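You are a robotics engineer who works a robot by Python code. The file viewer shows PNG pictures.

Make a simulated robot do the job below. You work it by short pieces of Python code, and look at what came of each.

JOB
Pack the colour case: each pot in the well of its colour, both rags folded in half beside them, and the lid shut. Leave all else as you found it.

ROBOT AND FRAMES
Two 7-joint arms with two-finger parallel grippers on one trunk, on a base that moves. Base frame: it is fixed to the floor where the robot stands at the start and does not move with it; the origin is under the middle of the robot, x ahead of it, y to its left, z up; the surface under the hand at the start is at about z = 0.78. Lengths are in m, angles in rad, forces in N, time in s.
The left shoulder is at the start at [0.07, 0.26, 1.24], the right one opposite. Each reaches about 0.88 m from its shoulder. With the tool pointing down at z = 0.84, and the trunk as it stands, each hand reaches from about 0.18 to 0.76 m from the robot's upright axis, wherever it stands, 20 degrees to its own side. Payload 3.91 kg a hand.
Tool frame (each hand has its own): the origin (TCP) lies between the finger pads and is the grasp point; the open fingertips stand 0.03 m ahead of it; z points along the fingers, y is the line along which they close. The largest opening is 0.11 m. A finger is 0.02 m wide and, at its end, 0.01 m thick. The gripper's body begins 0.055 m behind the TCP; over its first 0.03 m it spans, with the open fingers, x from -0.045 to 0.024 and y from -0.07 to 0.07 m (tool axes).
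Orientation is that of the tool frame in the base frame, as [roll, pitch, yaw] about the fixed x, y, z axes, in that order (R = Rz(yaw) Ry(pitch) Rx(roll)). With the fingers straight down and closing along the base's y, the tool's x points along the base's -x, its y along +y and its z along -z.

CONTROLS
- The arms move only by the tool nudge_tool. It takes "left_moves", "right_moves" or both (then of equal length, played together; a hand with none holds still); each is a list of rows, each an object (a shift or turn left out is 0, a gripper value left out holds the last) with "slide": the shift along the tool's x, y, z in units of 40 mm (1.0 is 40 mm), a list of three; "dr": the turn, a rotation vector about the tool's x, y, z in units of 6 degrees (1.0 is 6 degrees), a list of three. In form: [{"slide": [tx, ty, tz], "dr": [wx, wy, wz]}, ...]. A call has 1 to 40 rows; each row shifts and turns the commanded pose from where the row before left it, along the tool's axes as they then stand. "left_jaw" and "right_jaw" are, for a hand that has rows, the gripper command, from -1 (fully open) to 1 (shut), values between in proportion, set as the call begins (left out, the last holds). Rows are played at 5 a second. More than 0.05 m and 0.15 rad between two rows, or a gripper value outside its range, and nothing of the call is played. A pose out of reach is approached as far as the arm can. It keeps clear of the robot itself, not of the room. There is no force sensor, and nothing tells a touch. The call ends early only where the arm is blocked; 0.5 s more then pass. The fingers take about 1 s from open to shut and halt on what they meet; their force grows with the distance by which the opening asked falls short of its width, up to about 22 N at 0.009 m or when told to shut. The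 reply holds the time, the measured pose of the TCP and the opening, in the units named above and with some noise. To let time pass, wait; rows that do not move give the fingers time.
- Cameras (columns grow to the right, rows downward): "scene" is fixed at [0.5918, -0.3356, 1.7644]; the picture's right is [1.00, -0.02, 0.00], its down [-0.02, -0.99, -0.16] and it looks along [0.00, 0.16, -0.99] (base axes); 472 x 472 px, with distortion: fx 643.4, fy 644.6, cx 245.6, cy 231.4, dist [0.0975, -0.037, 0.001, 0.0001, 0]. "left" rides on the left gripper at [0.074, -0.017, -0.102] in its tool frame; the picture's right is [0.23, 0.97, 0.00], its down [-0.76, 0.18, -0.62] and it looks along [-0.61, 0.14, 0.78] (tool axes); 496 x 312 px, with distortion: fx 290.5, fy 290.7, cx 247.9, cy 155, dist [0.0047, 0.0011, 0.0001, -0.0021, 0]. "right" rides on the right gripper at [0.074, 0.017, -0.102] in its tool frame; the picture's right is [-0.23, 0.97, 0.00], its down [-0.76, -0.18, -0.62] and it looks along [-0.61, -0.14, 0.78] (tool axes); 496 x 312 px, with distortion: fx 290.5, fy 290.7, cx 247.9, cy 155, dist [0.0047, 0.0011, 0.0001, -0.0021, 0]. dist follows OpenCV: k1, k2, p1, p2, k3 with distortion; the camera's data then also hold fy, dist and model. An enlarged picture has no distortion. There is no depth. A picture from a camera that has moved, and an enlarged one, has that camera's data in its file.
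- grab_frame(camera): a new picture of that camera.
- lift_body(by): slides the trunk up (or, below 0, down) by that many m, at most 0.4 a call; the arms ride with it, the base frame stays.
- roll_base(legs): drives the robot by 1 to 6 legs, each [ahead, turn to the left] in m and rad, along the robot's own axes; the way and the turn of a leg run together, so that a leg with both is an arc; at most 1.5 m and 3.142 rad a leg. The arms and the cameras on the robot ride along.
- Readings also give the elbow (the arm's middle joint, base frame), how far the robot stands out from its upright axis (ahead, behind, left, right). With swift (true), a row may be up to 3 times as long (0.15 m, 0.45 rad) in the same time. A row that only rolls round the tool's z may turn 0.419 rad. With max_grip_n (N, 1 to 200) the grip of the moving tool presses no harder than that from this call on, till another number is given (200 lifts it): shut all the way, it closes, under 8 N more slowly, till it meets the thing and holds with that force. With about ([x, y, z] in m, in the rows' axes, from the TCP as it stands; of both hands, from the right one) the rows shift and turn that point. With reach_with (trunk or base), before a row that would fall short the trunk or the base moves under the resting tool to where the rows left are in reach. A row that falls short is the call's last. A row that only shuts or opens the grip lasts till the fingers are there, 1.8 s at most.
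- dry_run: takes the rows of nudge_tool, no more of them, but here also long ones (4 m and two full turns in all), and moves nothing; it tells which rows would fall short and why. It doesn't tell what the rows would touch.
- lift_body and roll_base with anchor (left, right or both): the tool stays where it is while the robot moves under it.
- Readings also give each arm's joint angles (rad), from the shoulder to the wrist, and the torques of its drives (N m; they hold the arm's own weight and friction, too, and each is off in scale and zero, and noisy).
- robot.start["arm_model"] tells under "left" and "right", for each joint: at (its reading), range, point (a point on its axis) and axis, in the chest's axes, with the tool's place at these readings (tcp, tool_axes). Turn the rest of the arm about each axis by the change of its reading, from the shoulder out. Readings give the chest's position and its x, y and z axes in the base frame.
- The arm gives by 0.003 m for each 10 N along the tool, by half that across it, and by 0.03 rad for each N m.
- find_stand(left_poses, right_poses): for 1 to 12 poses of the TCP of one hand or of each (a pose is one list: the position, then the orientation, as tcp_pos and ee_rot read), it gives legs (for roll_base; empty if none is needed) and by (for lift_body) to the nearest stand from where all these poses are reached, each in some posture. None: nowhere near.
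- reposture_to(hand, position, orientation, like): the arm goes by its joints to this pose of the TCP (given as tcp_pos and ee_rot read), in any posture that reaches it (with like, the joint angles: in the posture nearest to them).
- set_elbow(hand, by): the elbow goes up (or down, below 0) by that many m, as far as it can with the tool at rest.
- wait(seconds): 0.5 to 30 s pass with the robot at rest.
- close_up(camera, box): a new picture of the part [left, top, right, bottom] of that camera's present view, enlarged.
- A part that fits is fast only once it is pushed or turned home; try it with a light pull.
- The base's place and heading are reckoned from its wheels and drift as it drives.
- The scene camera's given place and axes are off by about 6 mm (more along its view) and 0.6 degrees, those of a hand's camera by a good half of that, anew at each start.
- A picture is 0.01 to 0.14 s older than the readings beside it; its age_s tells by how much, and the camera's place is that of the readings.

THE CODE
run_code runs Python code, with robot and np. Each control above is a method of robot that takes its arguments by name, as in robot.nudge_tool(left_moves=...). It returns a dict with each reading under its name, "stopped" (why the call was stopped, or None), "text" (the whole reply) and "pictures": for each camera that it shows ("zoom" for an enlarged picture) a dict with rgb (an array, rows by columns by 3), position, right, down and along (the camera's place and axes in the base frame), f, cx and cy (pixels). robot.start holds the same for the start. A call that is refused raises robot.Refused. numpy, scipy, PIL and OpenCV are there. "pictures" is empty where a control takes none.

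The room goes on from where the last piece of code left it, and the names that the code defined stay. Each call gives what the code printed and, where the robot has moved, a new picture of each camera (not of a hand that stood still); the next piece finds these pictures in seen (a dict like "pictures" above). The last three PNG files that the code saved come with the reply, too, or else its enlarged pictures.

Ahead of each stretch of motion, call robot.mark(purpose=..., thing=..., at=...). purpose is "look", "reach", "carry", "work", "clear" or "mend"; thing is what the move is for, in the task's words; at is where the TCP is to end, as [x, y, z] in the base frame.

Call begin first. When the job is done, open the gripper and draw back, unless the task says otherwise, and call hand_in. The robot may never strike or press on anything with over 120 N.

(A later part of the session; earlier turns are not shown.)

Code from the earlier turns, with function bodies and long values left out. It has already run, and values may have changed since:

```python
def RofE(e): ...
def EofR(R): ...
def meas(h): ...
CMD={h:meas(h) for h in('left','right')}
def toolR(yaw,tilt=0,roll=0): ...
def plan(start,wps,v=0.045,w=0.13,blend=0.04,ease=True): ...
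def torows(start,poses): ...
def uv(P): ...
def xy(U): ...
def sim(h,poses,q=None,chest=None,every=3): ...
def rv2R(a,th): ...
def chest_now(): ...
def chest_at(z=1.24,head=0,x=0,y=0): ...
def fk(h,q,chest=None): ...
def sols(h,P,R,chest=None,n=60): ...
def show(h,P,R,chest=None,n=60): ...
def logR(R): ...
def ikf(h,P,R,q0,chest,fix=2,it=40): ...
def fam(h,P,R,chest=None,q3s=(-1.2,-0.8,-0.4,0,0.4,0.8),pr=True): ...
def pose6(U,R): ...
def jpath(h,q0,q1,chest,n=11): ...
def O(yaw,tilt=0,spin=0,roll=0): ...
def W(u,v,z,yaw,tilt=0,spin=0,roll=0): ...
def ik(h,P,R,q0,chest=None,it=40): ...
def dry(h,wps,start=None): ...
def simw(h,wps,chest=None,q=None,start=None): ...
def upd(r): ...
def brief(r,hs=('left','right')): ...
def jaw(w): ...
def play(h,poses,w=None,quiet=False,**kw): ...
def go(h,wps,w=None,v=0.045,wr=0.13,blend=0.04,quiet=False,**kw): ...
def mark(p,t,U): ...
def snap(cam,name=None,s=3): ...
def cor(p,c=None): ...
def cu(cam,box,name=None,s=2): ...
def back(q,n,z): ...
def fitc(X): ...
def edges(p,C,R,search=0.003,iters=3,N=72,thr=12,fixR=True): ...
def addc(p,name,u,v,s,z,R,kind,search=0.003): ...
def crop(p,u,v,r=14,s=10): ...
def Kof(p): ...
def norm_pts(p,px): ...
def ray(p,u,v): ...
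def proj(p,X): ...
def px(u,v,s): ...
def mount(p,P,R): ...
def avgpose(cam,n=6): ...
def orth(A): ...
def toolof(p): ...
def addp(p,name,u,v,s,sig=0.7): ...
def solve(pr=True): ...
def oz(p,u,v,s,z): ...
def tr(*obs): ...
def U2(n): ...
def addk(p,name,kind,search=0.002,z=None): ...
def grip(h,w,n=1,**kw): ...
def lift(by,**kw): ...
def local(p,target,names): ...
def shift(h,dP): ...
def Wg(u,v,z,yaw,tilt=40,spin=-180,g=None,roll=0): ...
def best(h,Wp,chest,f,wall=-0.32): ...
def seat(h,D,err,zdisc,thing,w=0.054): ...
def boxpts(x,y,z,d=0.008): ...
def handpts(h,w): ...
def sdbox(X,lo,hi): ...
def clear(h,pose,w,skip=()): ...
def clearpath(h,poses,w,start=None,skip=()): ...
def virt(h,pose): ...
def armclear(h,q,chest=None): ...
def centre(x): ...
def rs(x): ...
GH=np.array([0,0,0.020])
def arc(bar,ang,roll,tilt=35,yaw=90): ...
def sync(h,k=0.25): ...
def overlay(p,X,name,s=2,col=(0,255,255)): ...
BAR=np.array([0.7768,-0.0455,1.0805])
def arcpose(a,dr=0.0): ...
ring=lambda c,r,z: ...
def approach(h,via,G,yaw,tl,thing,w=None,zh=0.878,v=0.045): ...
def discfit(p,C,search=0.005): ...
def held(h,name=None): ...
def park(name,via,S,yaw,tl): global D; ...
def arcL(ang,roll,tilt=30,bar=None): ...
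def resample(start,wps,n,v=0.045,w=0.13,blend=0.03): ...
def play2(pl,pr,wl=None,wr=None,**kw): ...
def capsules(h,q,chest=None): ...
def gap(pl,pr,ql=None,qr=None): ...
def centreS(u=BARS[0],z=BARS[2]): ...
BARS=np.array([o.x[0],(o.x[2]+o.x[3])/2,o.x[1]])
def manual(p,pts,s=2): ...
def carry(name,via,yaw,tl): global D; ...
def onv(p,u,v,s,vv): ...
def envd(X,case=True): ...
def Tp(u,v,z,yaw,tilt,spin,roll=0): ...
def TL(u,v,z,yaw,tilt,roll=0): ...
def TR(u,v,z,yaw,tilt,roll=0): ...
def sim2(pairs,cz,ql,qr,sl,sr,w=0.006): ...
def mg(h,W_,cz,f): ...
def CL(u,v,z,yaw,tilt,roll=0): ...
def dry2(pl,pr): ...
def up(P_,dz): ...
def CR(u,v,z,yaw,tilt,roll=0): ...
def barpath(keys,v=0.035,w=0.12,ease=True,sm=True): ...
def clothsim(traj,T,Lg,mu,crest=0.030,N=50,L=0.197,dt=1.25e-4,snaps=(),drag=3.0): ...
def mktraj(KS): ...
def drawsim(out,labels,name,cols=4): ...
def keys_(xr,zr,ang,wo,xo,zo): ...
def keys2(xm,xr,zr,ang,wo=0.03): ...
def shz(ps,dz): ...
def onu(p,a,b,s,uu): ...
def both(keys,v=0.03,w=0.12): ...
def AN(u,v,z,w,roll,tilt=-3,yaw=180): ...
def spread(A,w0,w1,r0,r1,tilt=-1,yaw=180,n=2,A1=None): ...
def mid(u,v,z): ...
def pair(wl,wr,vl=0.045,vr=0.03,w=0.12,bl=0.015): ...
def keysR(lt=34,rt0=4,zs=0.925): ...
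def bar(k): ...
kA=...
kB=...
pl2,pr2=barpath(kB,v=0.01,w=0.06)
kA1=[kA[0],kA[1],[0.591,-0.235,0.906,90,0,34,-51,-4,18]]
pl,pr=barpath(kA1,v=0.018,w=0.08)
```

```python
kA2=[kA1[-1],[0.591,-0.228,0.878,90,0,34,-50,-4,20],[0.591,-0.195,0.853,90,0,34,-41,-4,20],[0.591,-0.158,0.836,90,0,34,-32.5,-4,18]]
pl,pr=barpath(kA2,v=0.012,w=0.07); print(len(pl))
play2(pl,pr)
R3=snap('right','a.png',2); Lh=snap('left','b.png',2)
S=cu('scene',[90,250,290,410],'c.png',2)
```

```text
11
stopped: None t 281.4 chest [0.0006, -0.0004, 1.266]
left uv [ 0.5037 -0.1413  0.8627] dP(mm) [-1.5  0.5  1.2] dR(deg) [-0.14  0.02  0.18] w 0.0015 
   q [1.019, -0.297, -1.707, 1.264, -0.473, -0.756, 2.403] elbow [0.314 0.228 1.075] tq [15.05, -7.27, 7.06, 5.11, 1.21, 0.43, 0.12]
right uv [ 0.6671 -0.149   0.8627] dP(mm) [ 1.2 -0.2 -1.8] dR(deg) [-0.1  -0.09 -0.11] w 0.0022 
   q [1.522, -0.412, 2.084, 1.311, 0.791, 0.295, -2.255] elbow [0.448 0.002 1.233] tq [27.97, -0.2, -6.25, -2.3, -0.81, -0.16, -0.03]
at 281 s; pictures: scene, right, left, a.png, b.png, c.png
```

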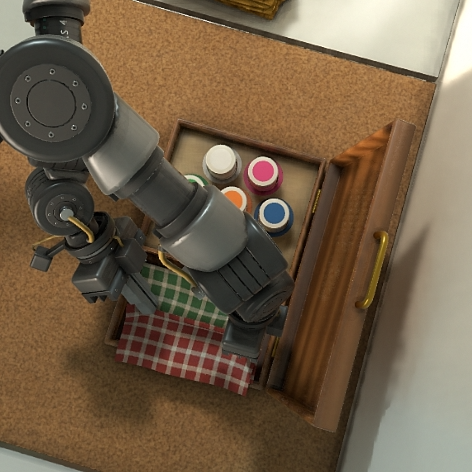

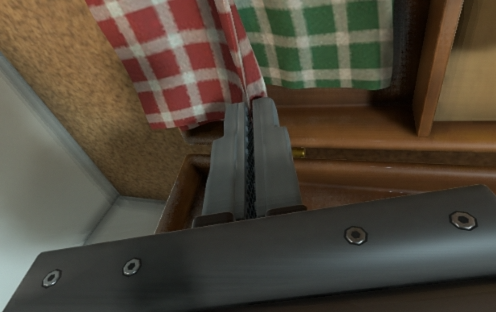

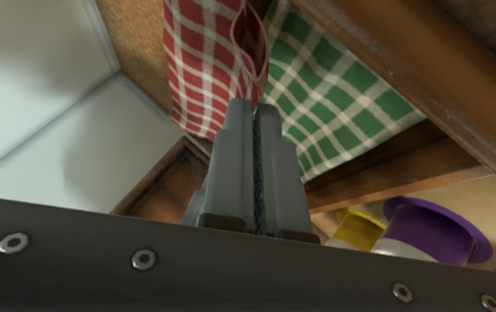

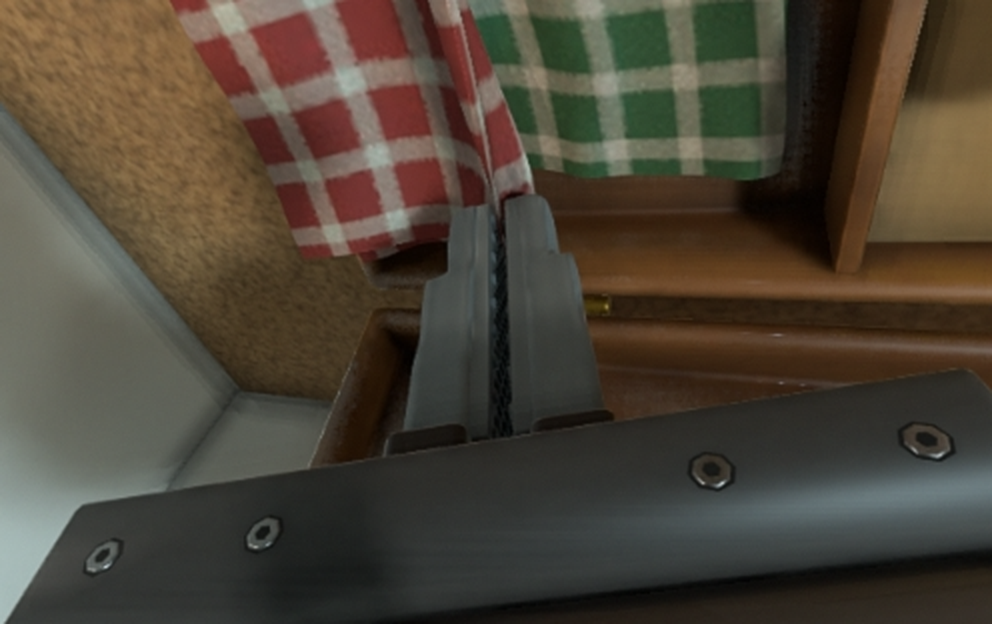

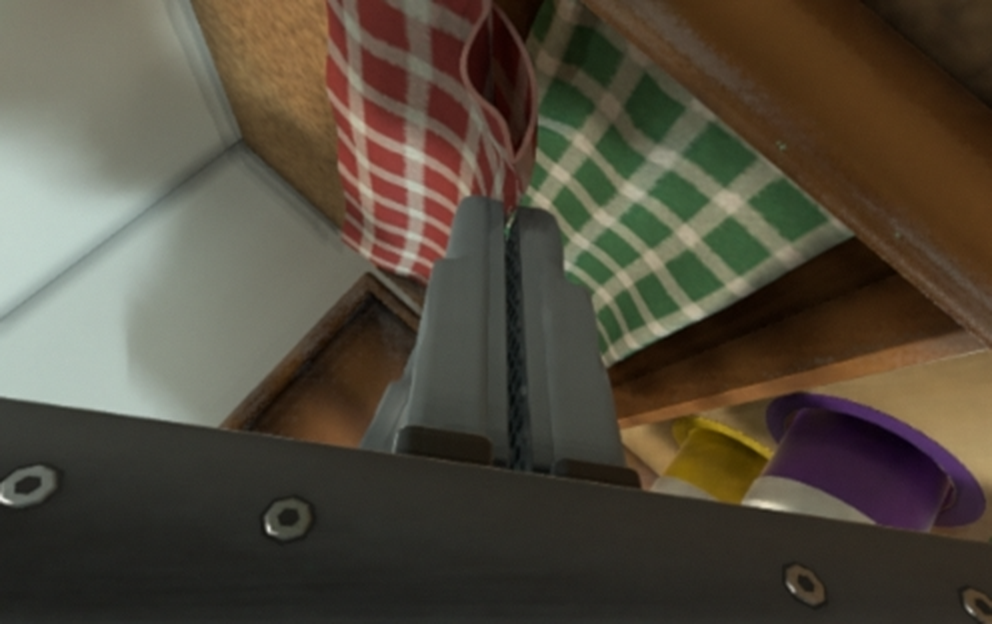

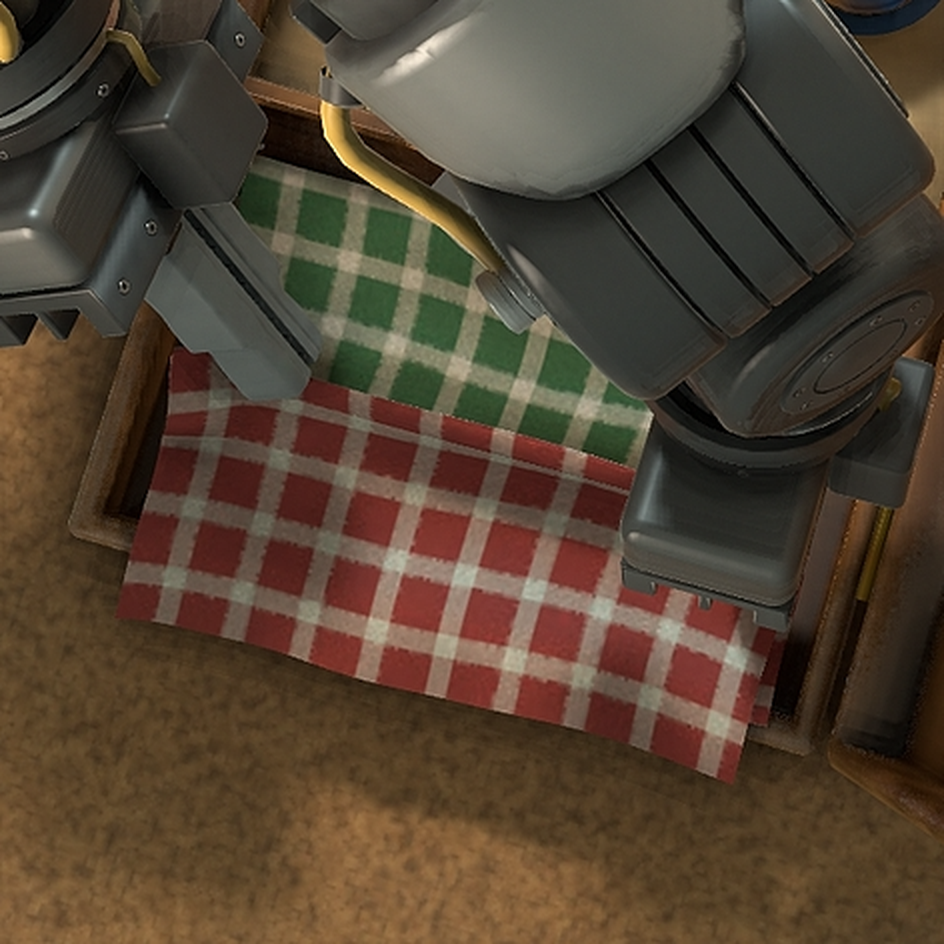

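```python
kB=[kA2[-1],[0.591,-0.135,0.824,90,0,34,-28,-4,17],[0.591,-0.117,0.812,90,0,34,-24,-4,15]]
pl,pr=barpath(kB,v=0.009,w=0.06); print(len(pl),clearpath('left',pl,0.004),clearpath('right',pr,0.004))
play2(pl,pr)
R3=snap('right','a.png',2); Lh=snap('left','b.png',2)
S=cu('scene',[90,250,290,410],'c.png',2)
```

```text
7 {'lid': (175, 'tip', 2), 'back': (310, 'tip', 0), 'right': (225, 'body', 0), 'table': (23, 'tip', 6), 'case': (14, 'finger', 6), 'pots': (43, 'body', 6), 'shelf': (191, 'body', 0)} {'lid': (11, 'body', 5), 'back': (122, 'wrist', 0), 'right': (211, 'body', 0), 'table': (25, 'tip', 6), 'case': (16, 'tip', 2), 'pots': (36, 'body', 6), 'shelf': (283, 'cam', 0)}
stopped: None t 283.2 chest [0.0004, 0.001, 1.2643]
left uv [ 0.5041 -0.104   0.8405] dP(mm) [-1.1  0.7  0.9] dR(deg) [-0.12 -0.26  0.24] w 0.0015 
   q [1.019, -0.271, -1.712, 1.267, -0.574, -0.824, 2.386] elbow [0.314 0.235 1.075] tq [14.2, -8.09, 7.53, 4.25, 0.88, 0.52, 0.17]
right uv [ 0.6678 -0.1097  0.8407] dP(mm) [ 1.9 -0.4 -0.2] dR(deg) [-0.07 -0.09  0.15] w 0.0022 
   q [1.504, -0.408, 2.157, 1.216, 0.759, 0.321, -2.197] elbow [0.447 0.003 1.225] tq [28.02, 0.08, -5.95, -3.3, -0.84, -0.05, 0.04]
at 283 s; pictures: scene, right, left, a.png, b.png, c.png
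```

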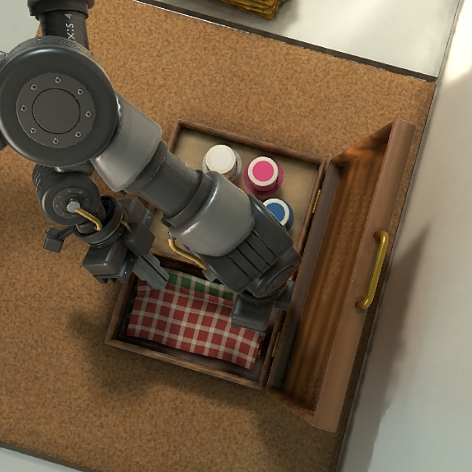

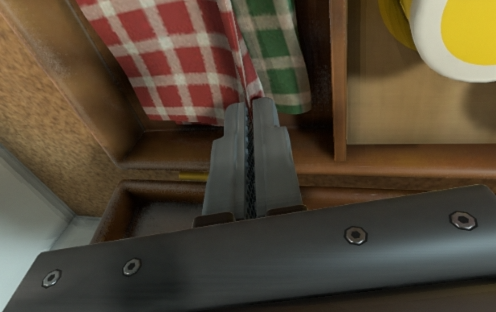

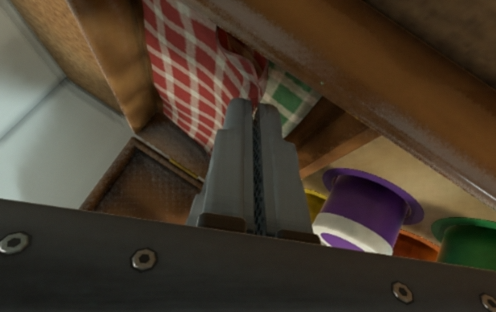

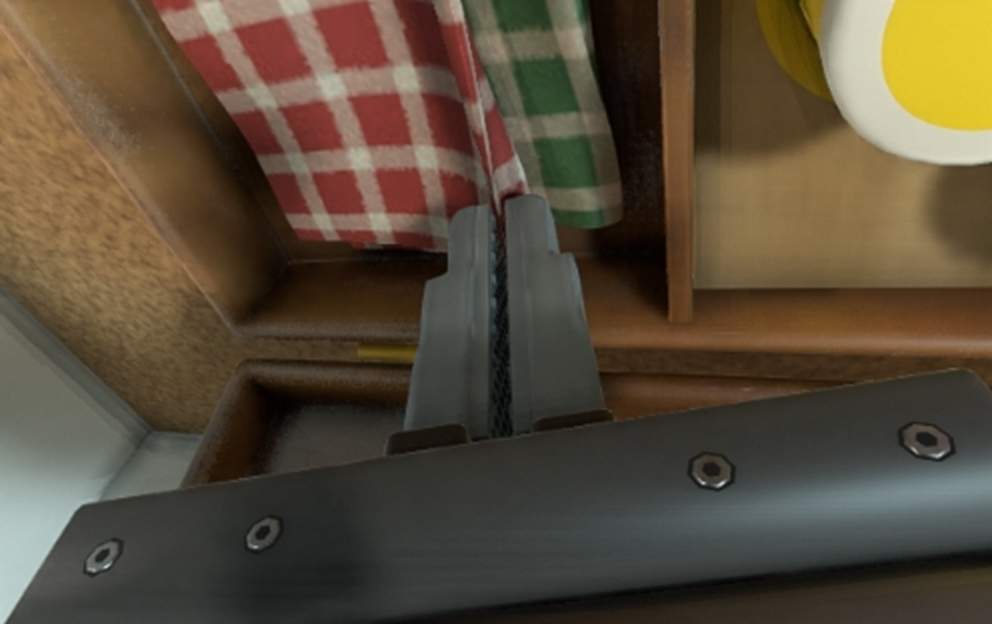

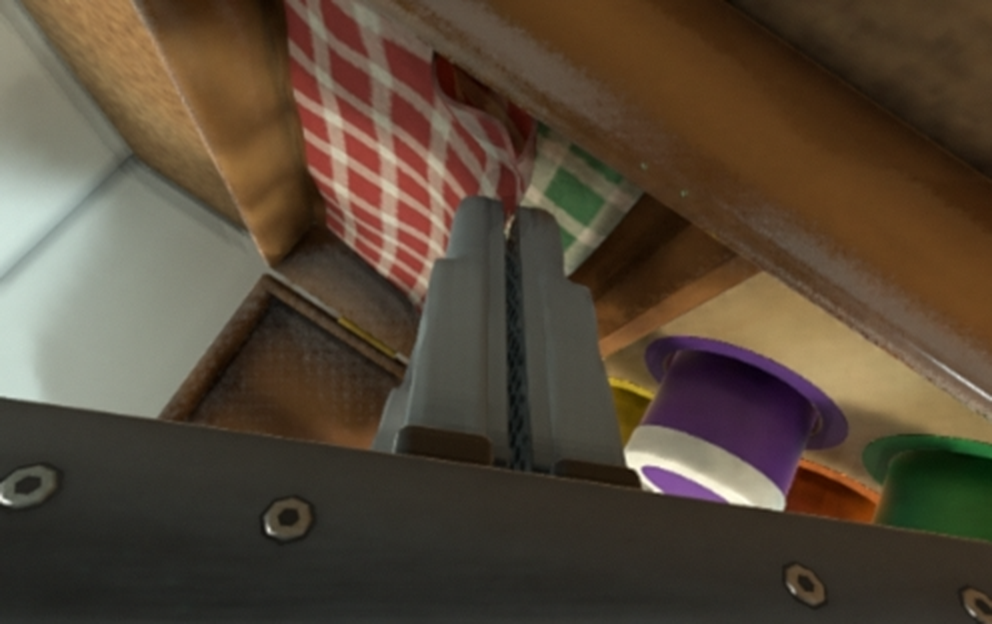

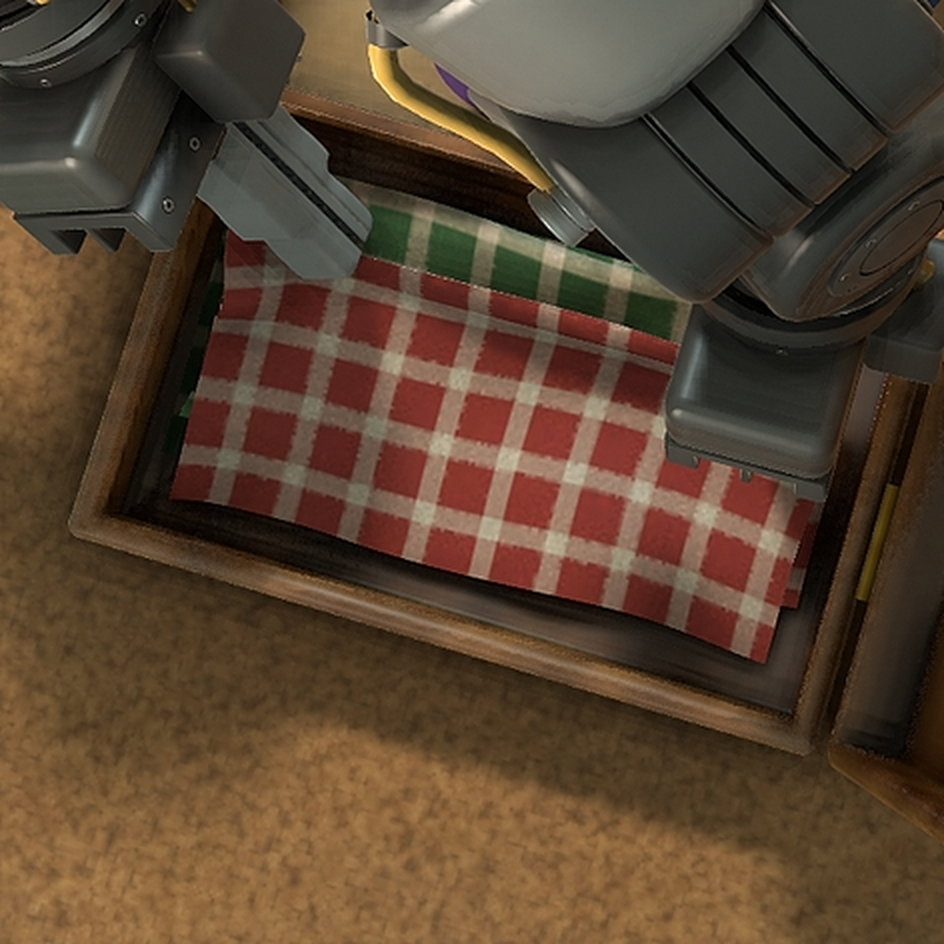

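```python
kC=[0.591,-0.114,0.809,90,0,34,-22,-4,14]
a,b=bar(kC); print(clear('left',a,0.011)['case'],clear('right',b,0.011))
mark('clear','red rag',[0.62,-0.14,0.89])
play2([a,a,a],[b,b,b],0.011,0.011)
wl=[CL(0.510,-0.108,0.84,0,34,-21),CL(0.47,-0.07,0.89,-14,38,-18),CL(0.38,0.07,0.92,-55,30,-6)]
wr=[TR(0.667,-0.110,0.84,180,-4,12),TR(0.655,-0.125,0.865,180,-2,2),TR(0.63,-0.15,0.87,180,2,-16)]
pl,pr=pair(wl,wr,vl=0.035,vr=0.02,w=0.12,bl=0.02)
print(len(pl),dry2(pl,pr),gap(pl,pr)[0],clearpath('left',pl,0.011),clearpath('right',pr,0.011))
R3=snap('right','a.png',2); Lh=snap('left','b.png',2)
```

```text
(7, 'finger') {'lid': (10, 'body'), 'back': (122, 'wrist'), 'right': (247, 'body'), 'table': (21, 'tip'), 'case': (15, 'finger'), 'pots': (35, 'body'), 'shelf': (314, 'cam')}
stopped: None t 283.9 chest [-0.0006, -0.0002, 1.2646]
left uv [ 0.5036 -0.103   0.8377] dP(mm) [-1.6 -0.4  0.7] dR(deg) [-0.33  0.27  0.1 ] w 0.0107 
   q [1.018, -0.283, -1.696, 1.25, -0.625, -0.836, 2.391] elbow [0.313 0.229 1.075] tq [16.4, -7.45, 7.99, 3.63, 1.16, 0.18, 0.08]
right uv [ 0.6686 -0.1066  0.8373] dP(mm) [ 2.7  0.2 -0.7] dR(deg) [-0.04  0.21  0.22] w 0.0111 
   q [1.501, -0.394, 2.166, 1.196, 0.766, 0.321, -2.194] elbow [ 0.451 -0.003  1.223] tq [26.78, -1.27, -5.22, -2.28, -0.41, 0.06, -0.08]
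11 every row is in reach [0.03 0.04 0.06 0.07 0.09 0.11 0.14 0.17 0.2  0.22 0.23] {'lid': (176, 'tip', 0), 'back': (311, 'tip', 0), 'right': (254, 'body', 0), 'table': (27, 'tip', 0), 'case': (13, 'finger', 0), 'pots': (39, 'finger', 0), 'shelf': (219, 'body', 0)} {'lid': (11, 'body', 0), 'back': (122, 'wrist', 0), 'right': (124, 'wrist', 10), 'table': (24, 'tip', 0), 'case': (16, 'tip', 0), 'pots': (38, 'body', 0), 'shelf': (209, 'cam', 10)}
at 284 s; pictures: scene, right, left, a.png, b.png
```

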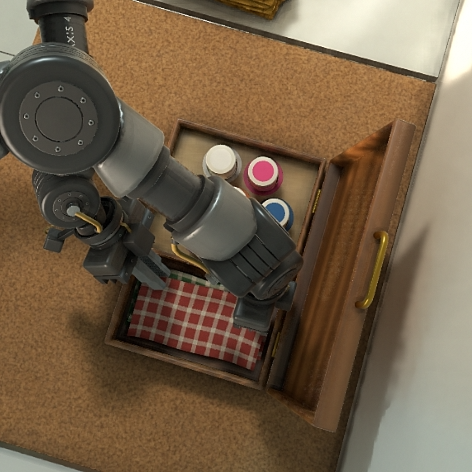

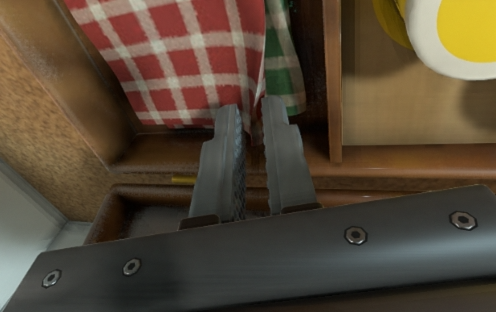

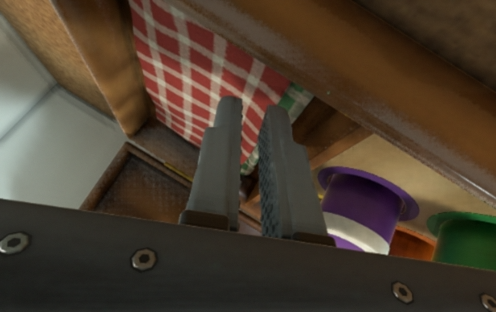

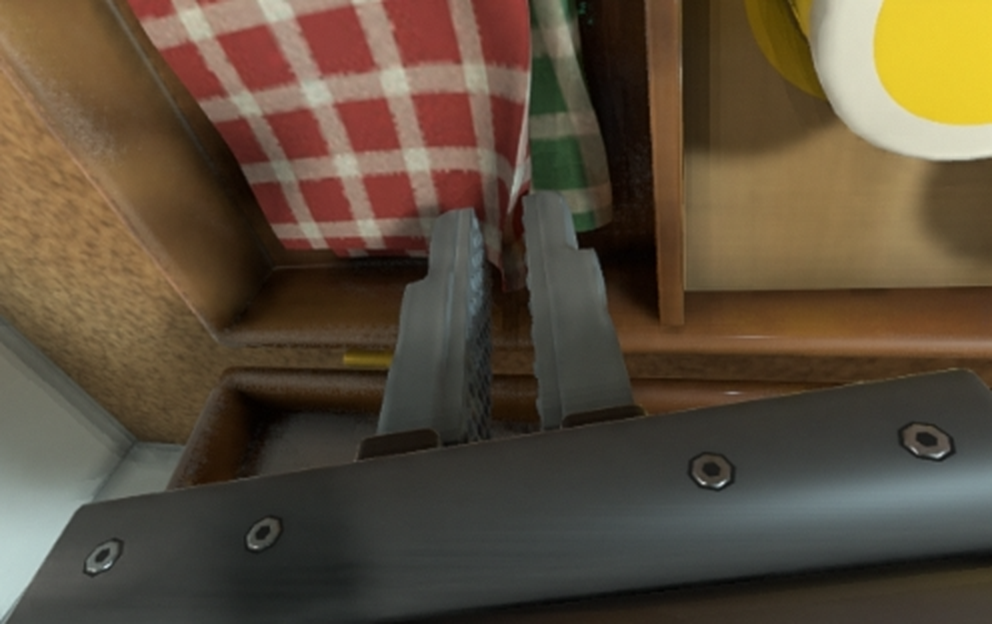

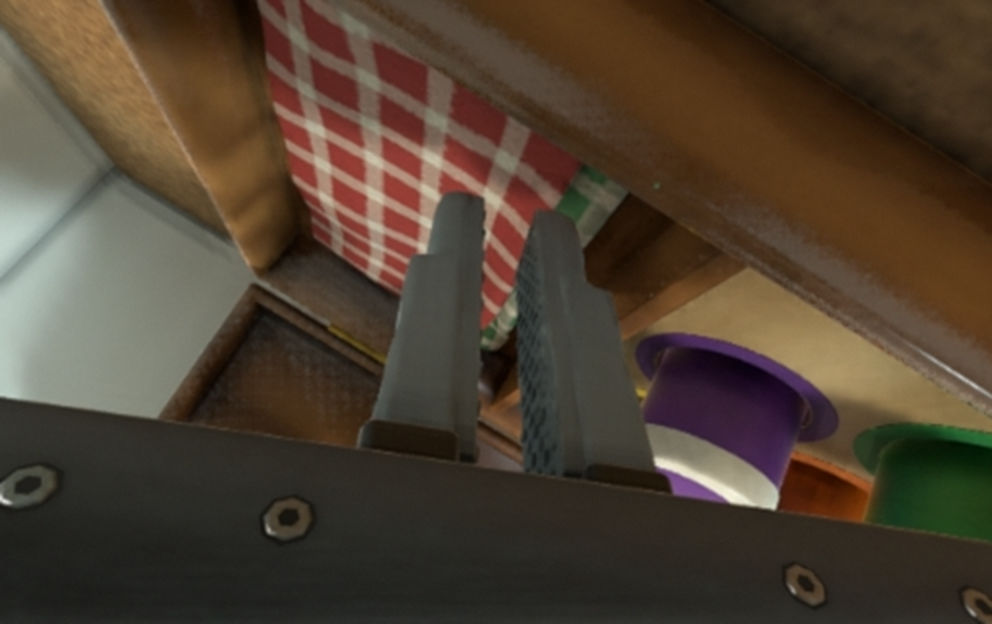

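```python
play2(pl,pr)
R3=snap('right','a.png',3)
S=cu('scene',[100,250,290,400],'c.png',2)
```

```text
stopped: None t 286.8 chest [-0.0005, 0.0001, 1.2641]
left uv [0.3786 0.0782 0.9515] dP(mm) [-0.2  0.8  0.9] dR(deg) [-0.1  -0.02  0.  ] w 0.0107 
   q [1.333, 0.244, -1.592, 2.105, -1.089, -0.421, 2.028] elbow [0.317 0.435 1.177] tq [18.24, -0.2, 7.88, 1.87, 0.94, 0.25, 0.15]
right uv [ 0.6332 -0.1574  0.899 ] dP(mm) [2.2 0.9 0.2] dR(deg) [0.01 0.25 0.01] w 0.0111 
   q [1.681, -0.106, 2.239, 1.461, 1.19, 0.072, -2.613] elbow [ 0.501 -0.098  1.289] tq [26.57, -0.57, -4.61, -2.51, 0.65, -0.03, -0.03]
at 287 s; pictures: scene, right, left, a.png, c.png
```

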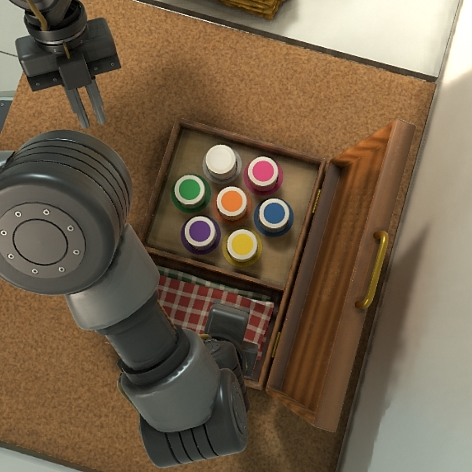

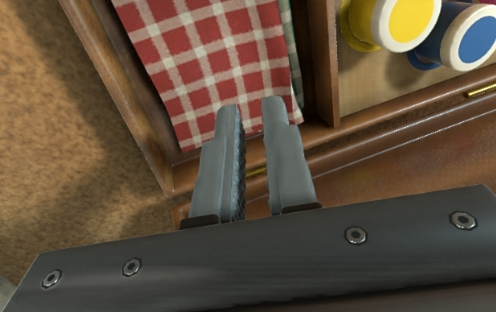

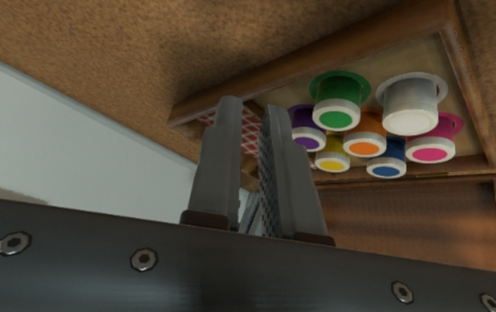

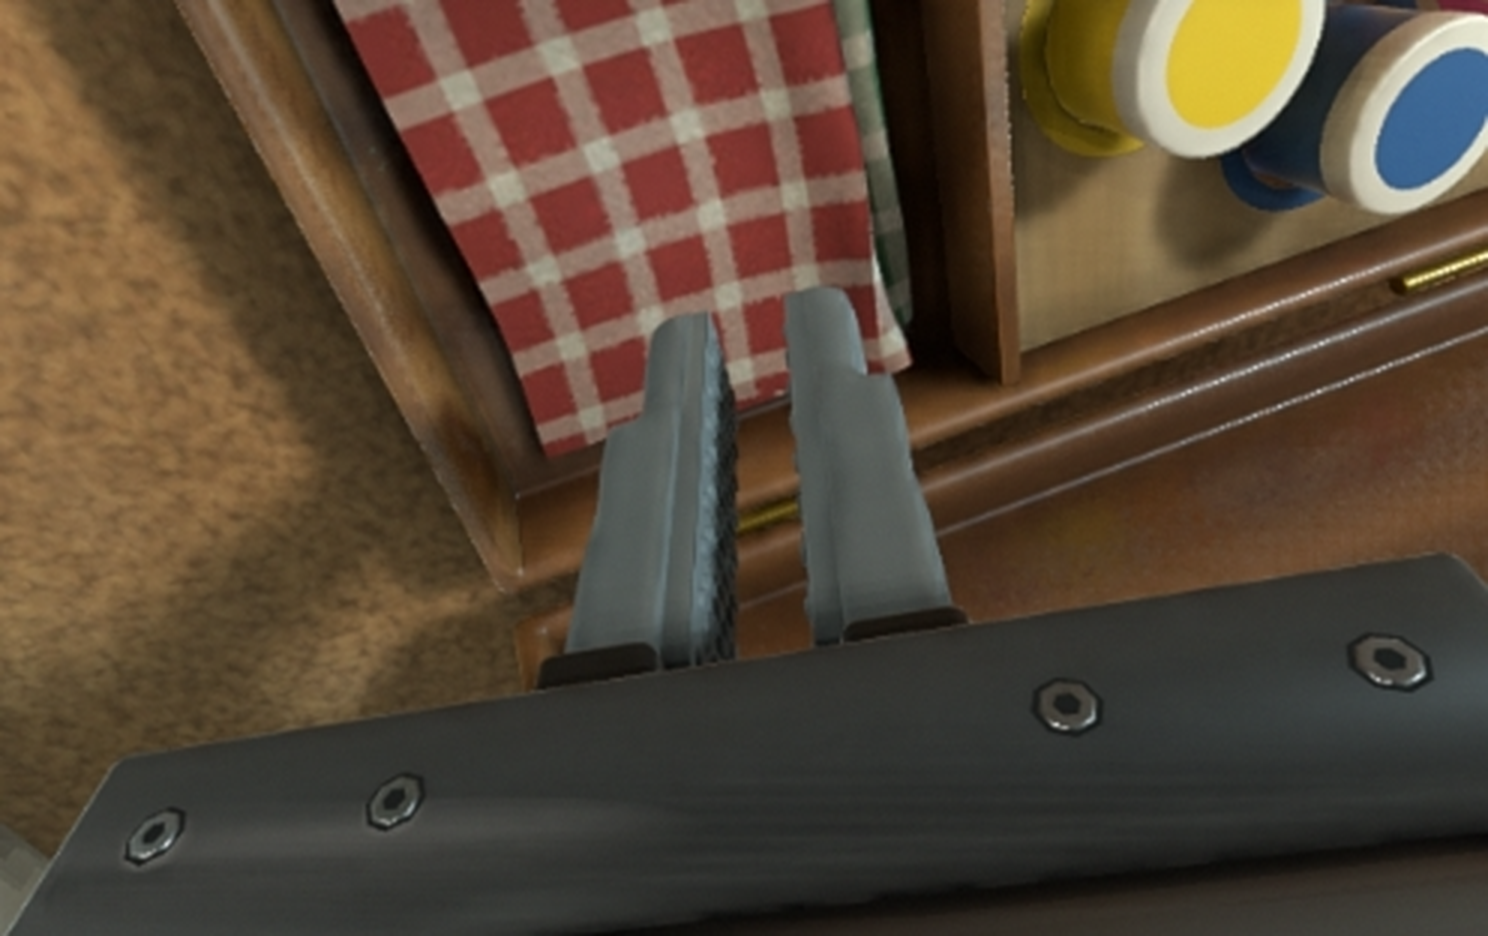

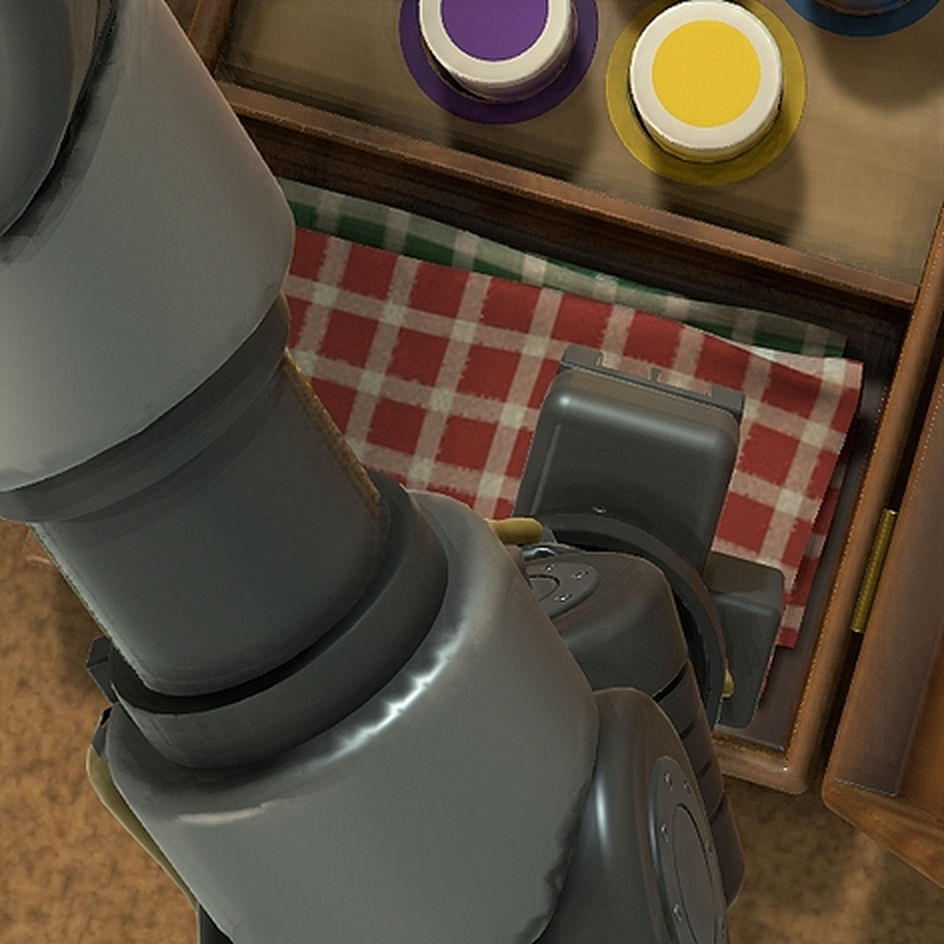

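```python
for z in (0.793,0.799,0.805):
    print(z,'top corner',oz(R3,548,455,3,z),'edge',oz(R3,335,3,3,z),'fold',oz(R3,910,365,3,z),oz(R3,868,200,3,z),oz(R3,833,5,3,z))
    print('     S bottom corner',oz(S,792,647,2,z),'fold',oz(S,861,362,2,z),oz(S,560,290,2,z),oz(S,298,229,2,z))
print('stripes',[oz(R3,a,b,3,0.799)[1] for a,b in [(505,190),(600,157),(688,125),(775,98)]])
print('fold corner',tr((R3,910,365,3),(S,861,362,2)))
Rz=cu('right',[160,70,320,170],'a.png',2); Lz=cu('left',[170,80,330,180],'b.png',2)
S2=cu('scene',[230,290,290,380],'c.png',2)
```

```text
0.793 top corner [ 0.6844 -0.1994  0.793 ] edge [ 0.5698 -0.2007  0.793 ] fold [ 0.6966 -0.0921  0.793 ] [ 0.6441 -0.0972  0.793 ] [ 0.5973 -0.0984  0.793 ]
     S bottom corner [ 0.689  -0.1838  0.793 ] fold [ 0.6858 -0.0967  0.793 ] [ 0.5922 -0.1011  0.793 ] [ 0.5103 -0.1054  0.793 ]
0.799 top corner [ 0.6809 -0.1986  0.799 ] edge [ 0.5695 -0.1999  0.799 ] fold [ 0.6927 -0.0943  0.799 ] [ 0.6418 -0.0993  0.799 ] [ 0.5962 -0.1005  0.799 ]
     S bottom corner [ 0.6888 -0.1835  0.799 ] fold [ 0.6856 -0.097   0.799 ] [ 0.5926 -0.1013  0.799 ] [ 0.5112 -0.1057  0.799 ]
0.805 top corner [ 0.6774 -0.1978  0.805 ] edge [ 0.5692 -0.1991  0.805 ] fold [ 0.6888 -0.0966  0.805 ] [ 0.6394 -0.1014  0.805 ] [ 0.5952 -0.1026  0.805 ]
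     S bottom corner [ 0.6887 -0.1832  0.805 ] fold [ 0.6855 -0.0972  0.805 ] [ 0.5931 -0.1016  0.805 ] [ 0.5121 -0.1059  0.805 ]
stripes [np.float64(-0.183), np.float64(-0.1604), np.float64(-0.139), np.float64(-0.1177)]
fold corner (array([ 0.6856, -0.0979,  0.8096]), [0.0005, 0.0005])
at 287 s; pictures: a.png, b.png, c.png
```

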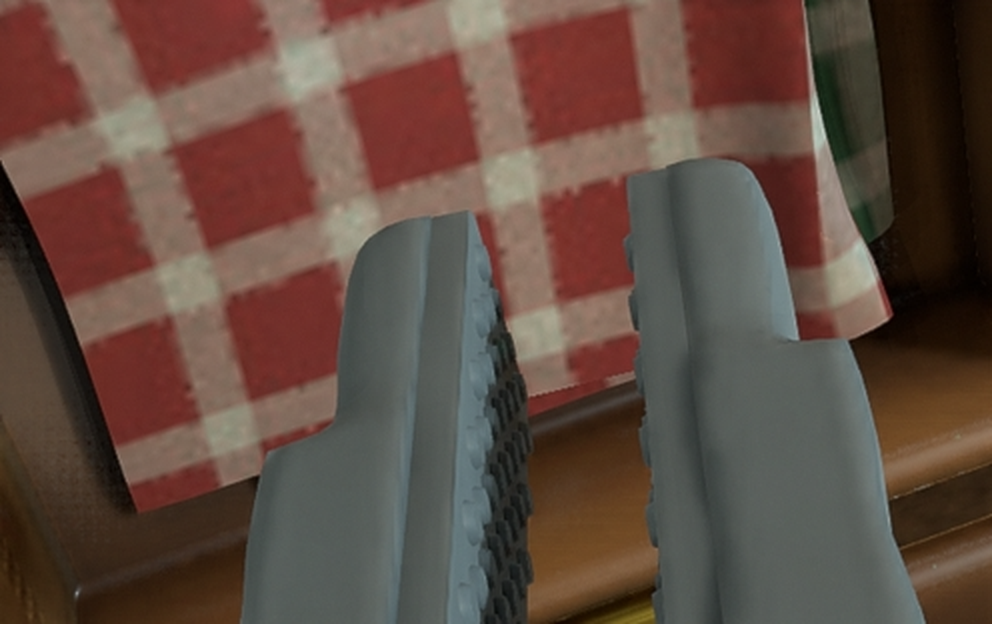

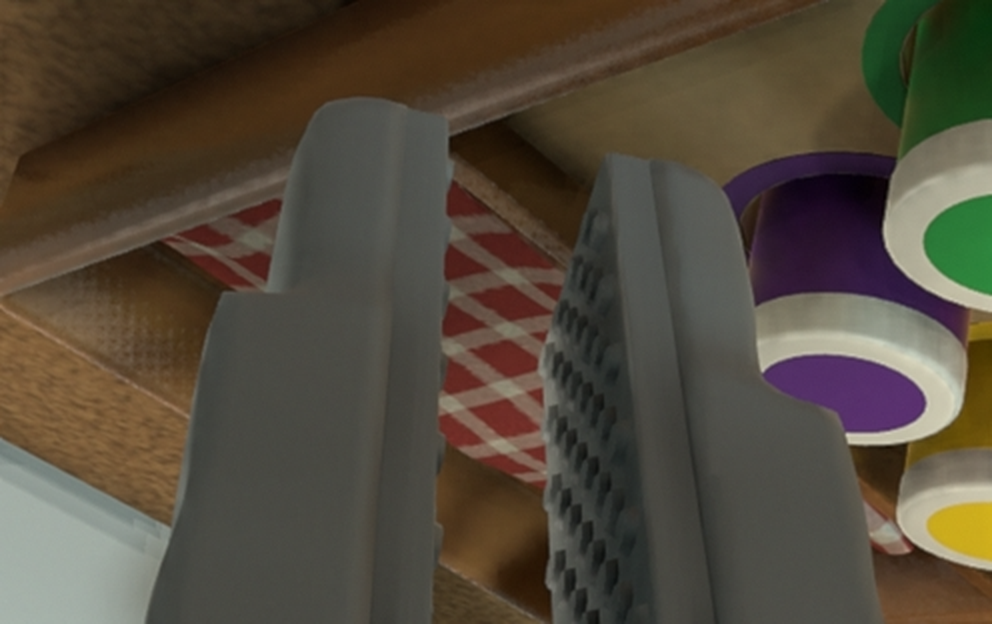

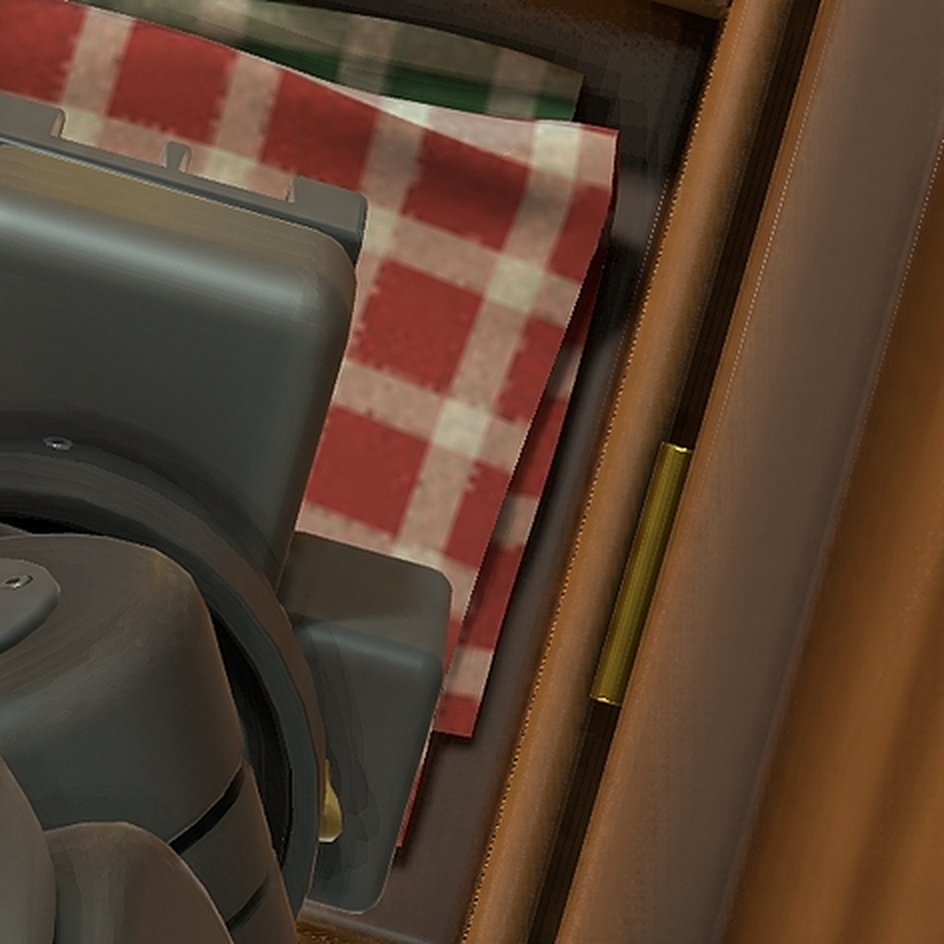

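```python
for tilt in (0,5,10,15):
    w=[TR(0.60,-0.135,0.865,135,tilt,-6),TR(0.587,-0.118,0.84,90,tilt,0),TR(0.587,-0.118,0.808,90,tilt,0),TR(0.587,-0.108,0.793,90,tilt,0)]
    ps=plan(CMD['right'],w,v=0.03,w=0.14)
    print(tilt,dry('right',w)[:150],clearpath('right',ps,0.10),gap([CMD['left']]*len(ps),ps)[0].min())
    simw('right',w[1:2])
print(BAR,BARS,GH)
```

```text
0 every row is in reach {'lid': (52, 'finger', 14), 'back': (140, 'wrist', 0), 'right': (126, 'wrist', 0), 'table': (10, 'tip', 14), 'case': (19, 'finger', 14), 'pots': (46, 'tip', 5), 'shelf': (204, 'wrist', 3)} 0.15
[ 0.587 -0.118  0.87 ] q [ 1.76 -0.33  2.48  1.68  0.71  0.1  -1.01] err 0.000 elbow [ 0.46 -0.02  1.31] (vmin -0.09) wrist [ 0.59 -0.12  1.06]
5 every row is in reach {'lid': (52, 'finger', 13), 'back': (139, 'wrist', 0), 'right': (126, 'wrist', 0), 'table': (9, 'tip', 14), 'case': (20, 'tip', 14), 'pots': (47, 'tip', 5), 'shelf': (207, 'wrist', 4)} 0.17
[ 0.587 -0.121  0.87 ] q [ 1.76 -0.27  2.49  1.69  0.77  0.05 -1.07] err 0.000 elbow [ 0.47 -0.04  1.31] (vmin -0.09) wrist [ 0.59 -0.14  1.06]
10 every row is in reach {'lid': (50, 'body', 3), 'back': (139, 'wrist', 0), 'right': (126, 'wrist', 0), 'table': (8, 'tip', 13), 'case': (20, 'tip', 13), 'pots': (47, 'tip', 5), 'shelf': (202, 'body', 10)} 0.17
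[ 0.587 -0.123  0.87 ] q [ 1.76 -0.2   2.5   1.69  0.82  0.02 -1.13] err 0.000 elbow [ 0.48 -0.06  1.31] (vmin -0.09) wrist [ 0.59 -0.16  1.06]
15 every row is in reach {'lid': (45, 'body', 4), 'back': (138, 'wrist', 0), 'right': (125, 'wrist', 0), 'table': (7, 'tip', 13), 'case': (20, 'tip', 13), 'pots': (47, 'tip', 13), 'shelf': (191, 'wrist', 11)} 0.18
[ 0.587 -0.126  0.869] q [ 1.76 -0.13  2.52  1.69  0.88 -0.   -1.19] err 0.000 elbow [ 0.49 -0.08  1.31] (vmin -0.10) wrist [ 0.59 -0.17  1.05]
[ 0.7768 -0.0455  1.0805] [ 0.4375 -0.0444  0.8334] [0.   0.   0.02]
at 287 s; pictures: scene
```

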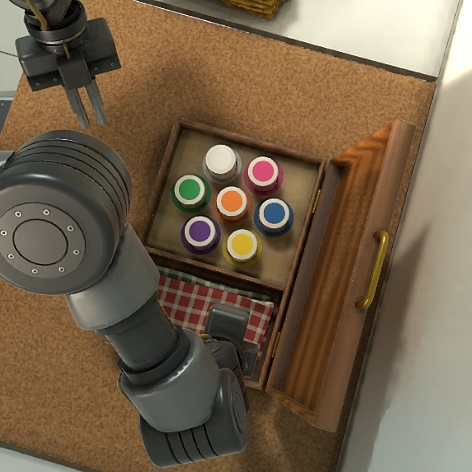

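```python
Rprev=R3
w=[TR(0.60,-0.135,0.865,135,3,-6),TR(0.587,-0.116,0.835,90,2,0)]
mark('work','red rag',[0.587,-0.105,0.825])
go('right',w,0.10,v=0.03,wr=0.14)
R3=snap('right','a.png',3)
S=cu('scene',[100,250,290,400],'c.png',2)
```

```text
stopped: None t 289.7 chest [0.0006, 0.0007, 1.2666]
right uv [ 0.5887 -0.1162  0.8661] dP(mm) [1.7 0.9 1.1] dR(deg) [ 0.01  0.26 -0.01] w 0.1005 
   q [1.745, -0.3, 2.487, 1.665, 0.73, 0.082, -1.019] elbow [ 0.467 -0.028  1.305] tq [24.24, 0.06, -3.99, -2.45, 0.0, -0.08, 0.02]
at 290 s; pictures: scene, right, a.png, c.png
```

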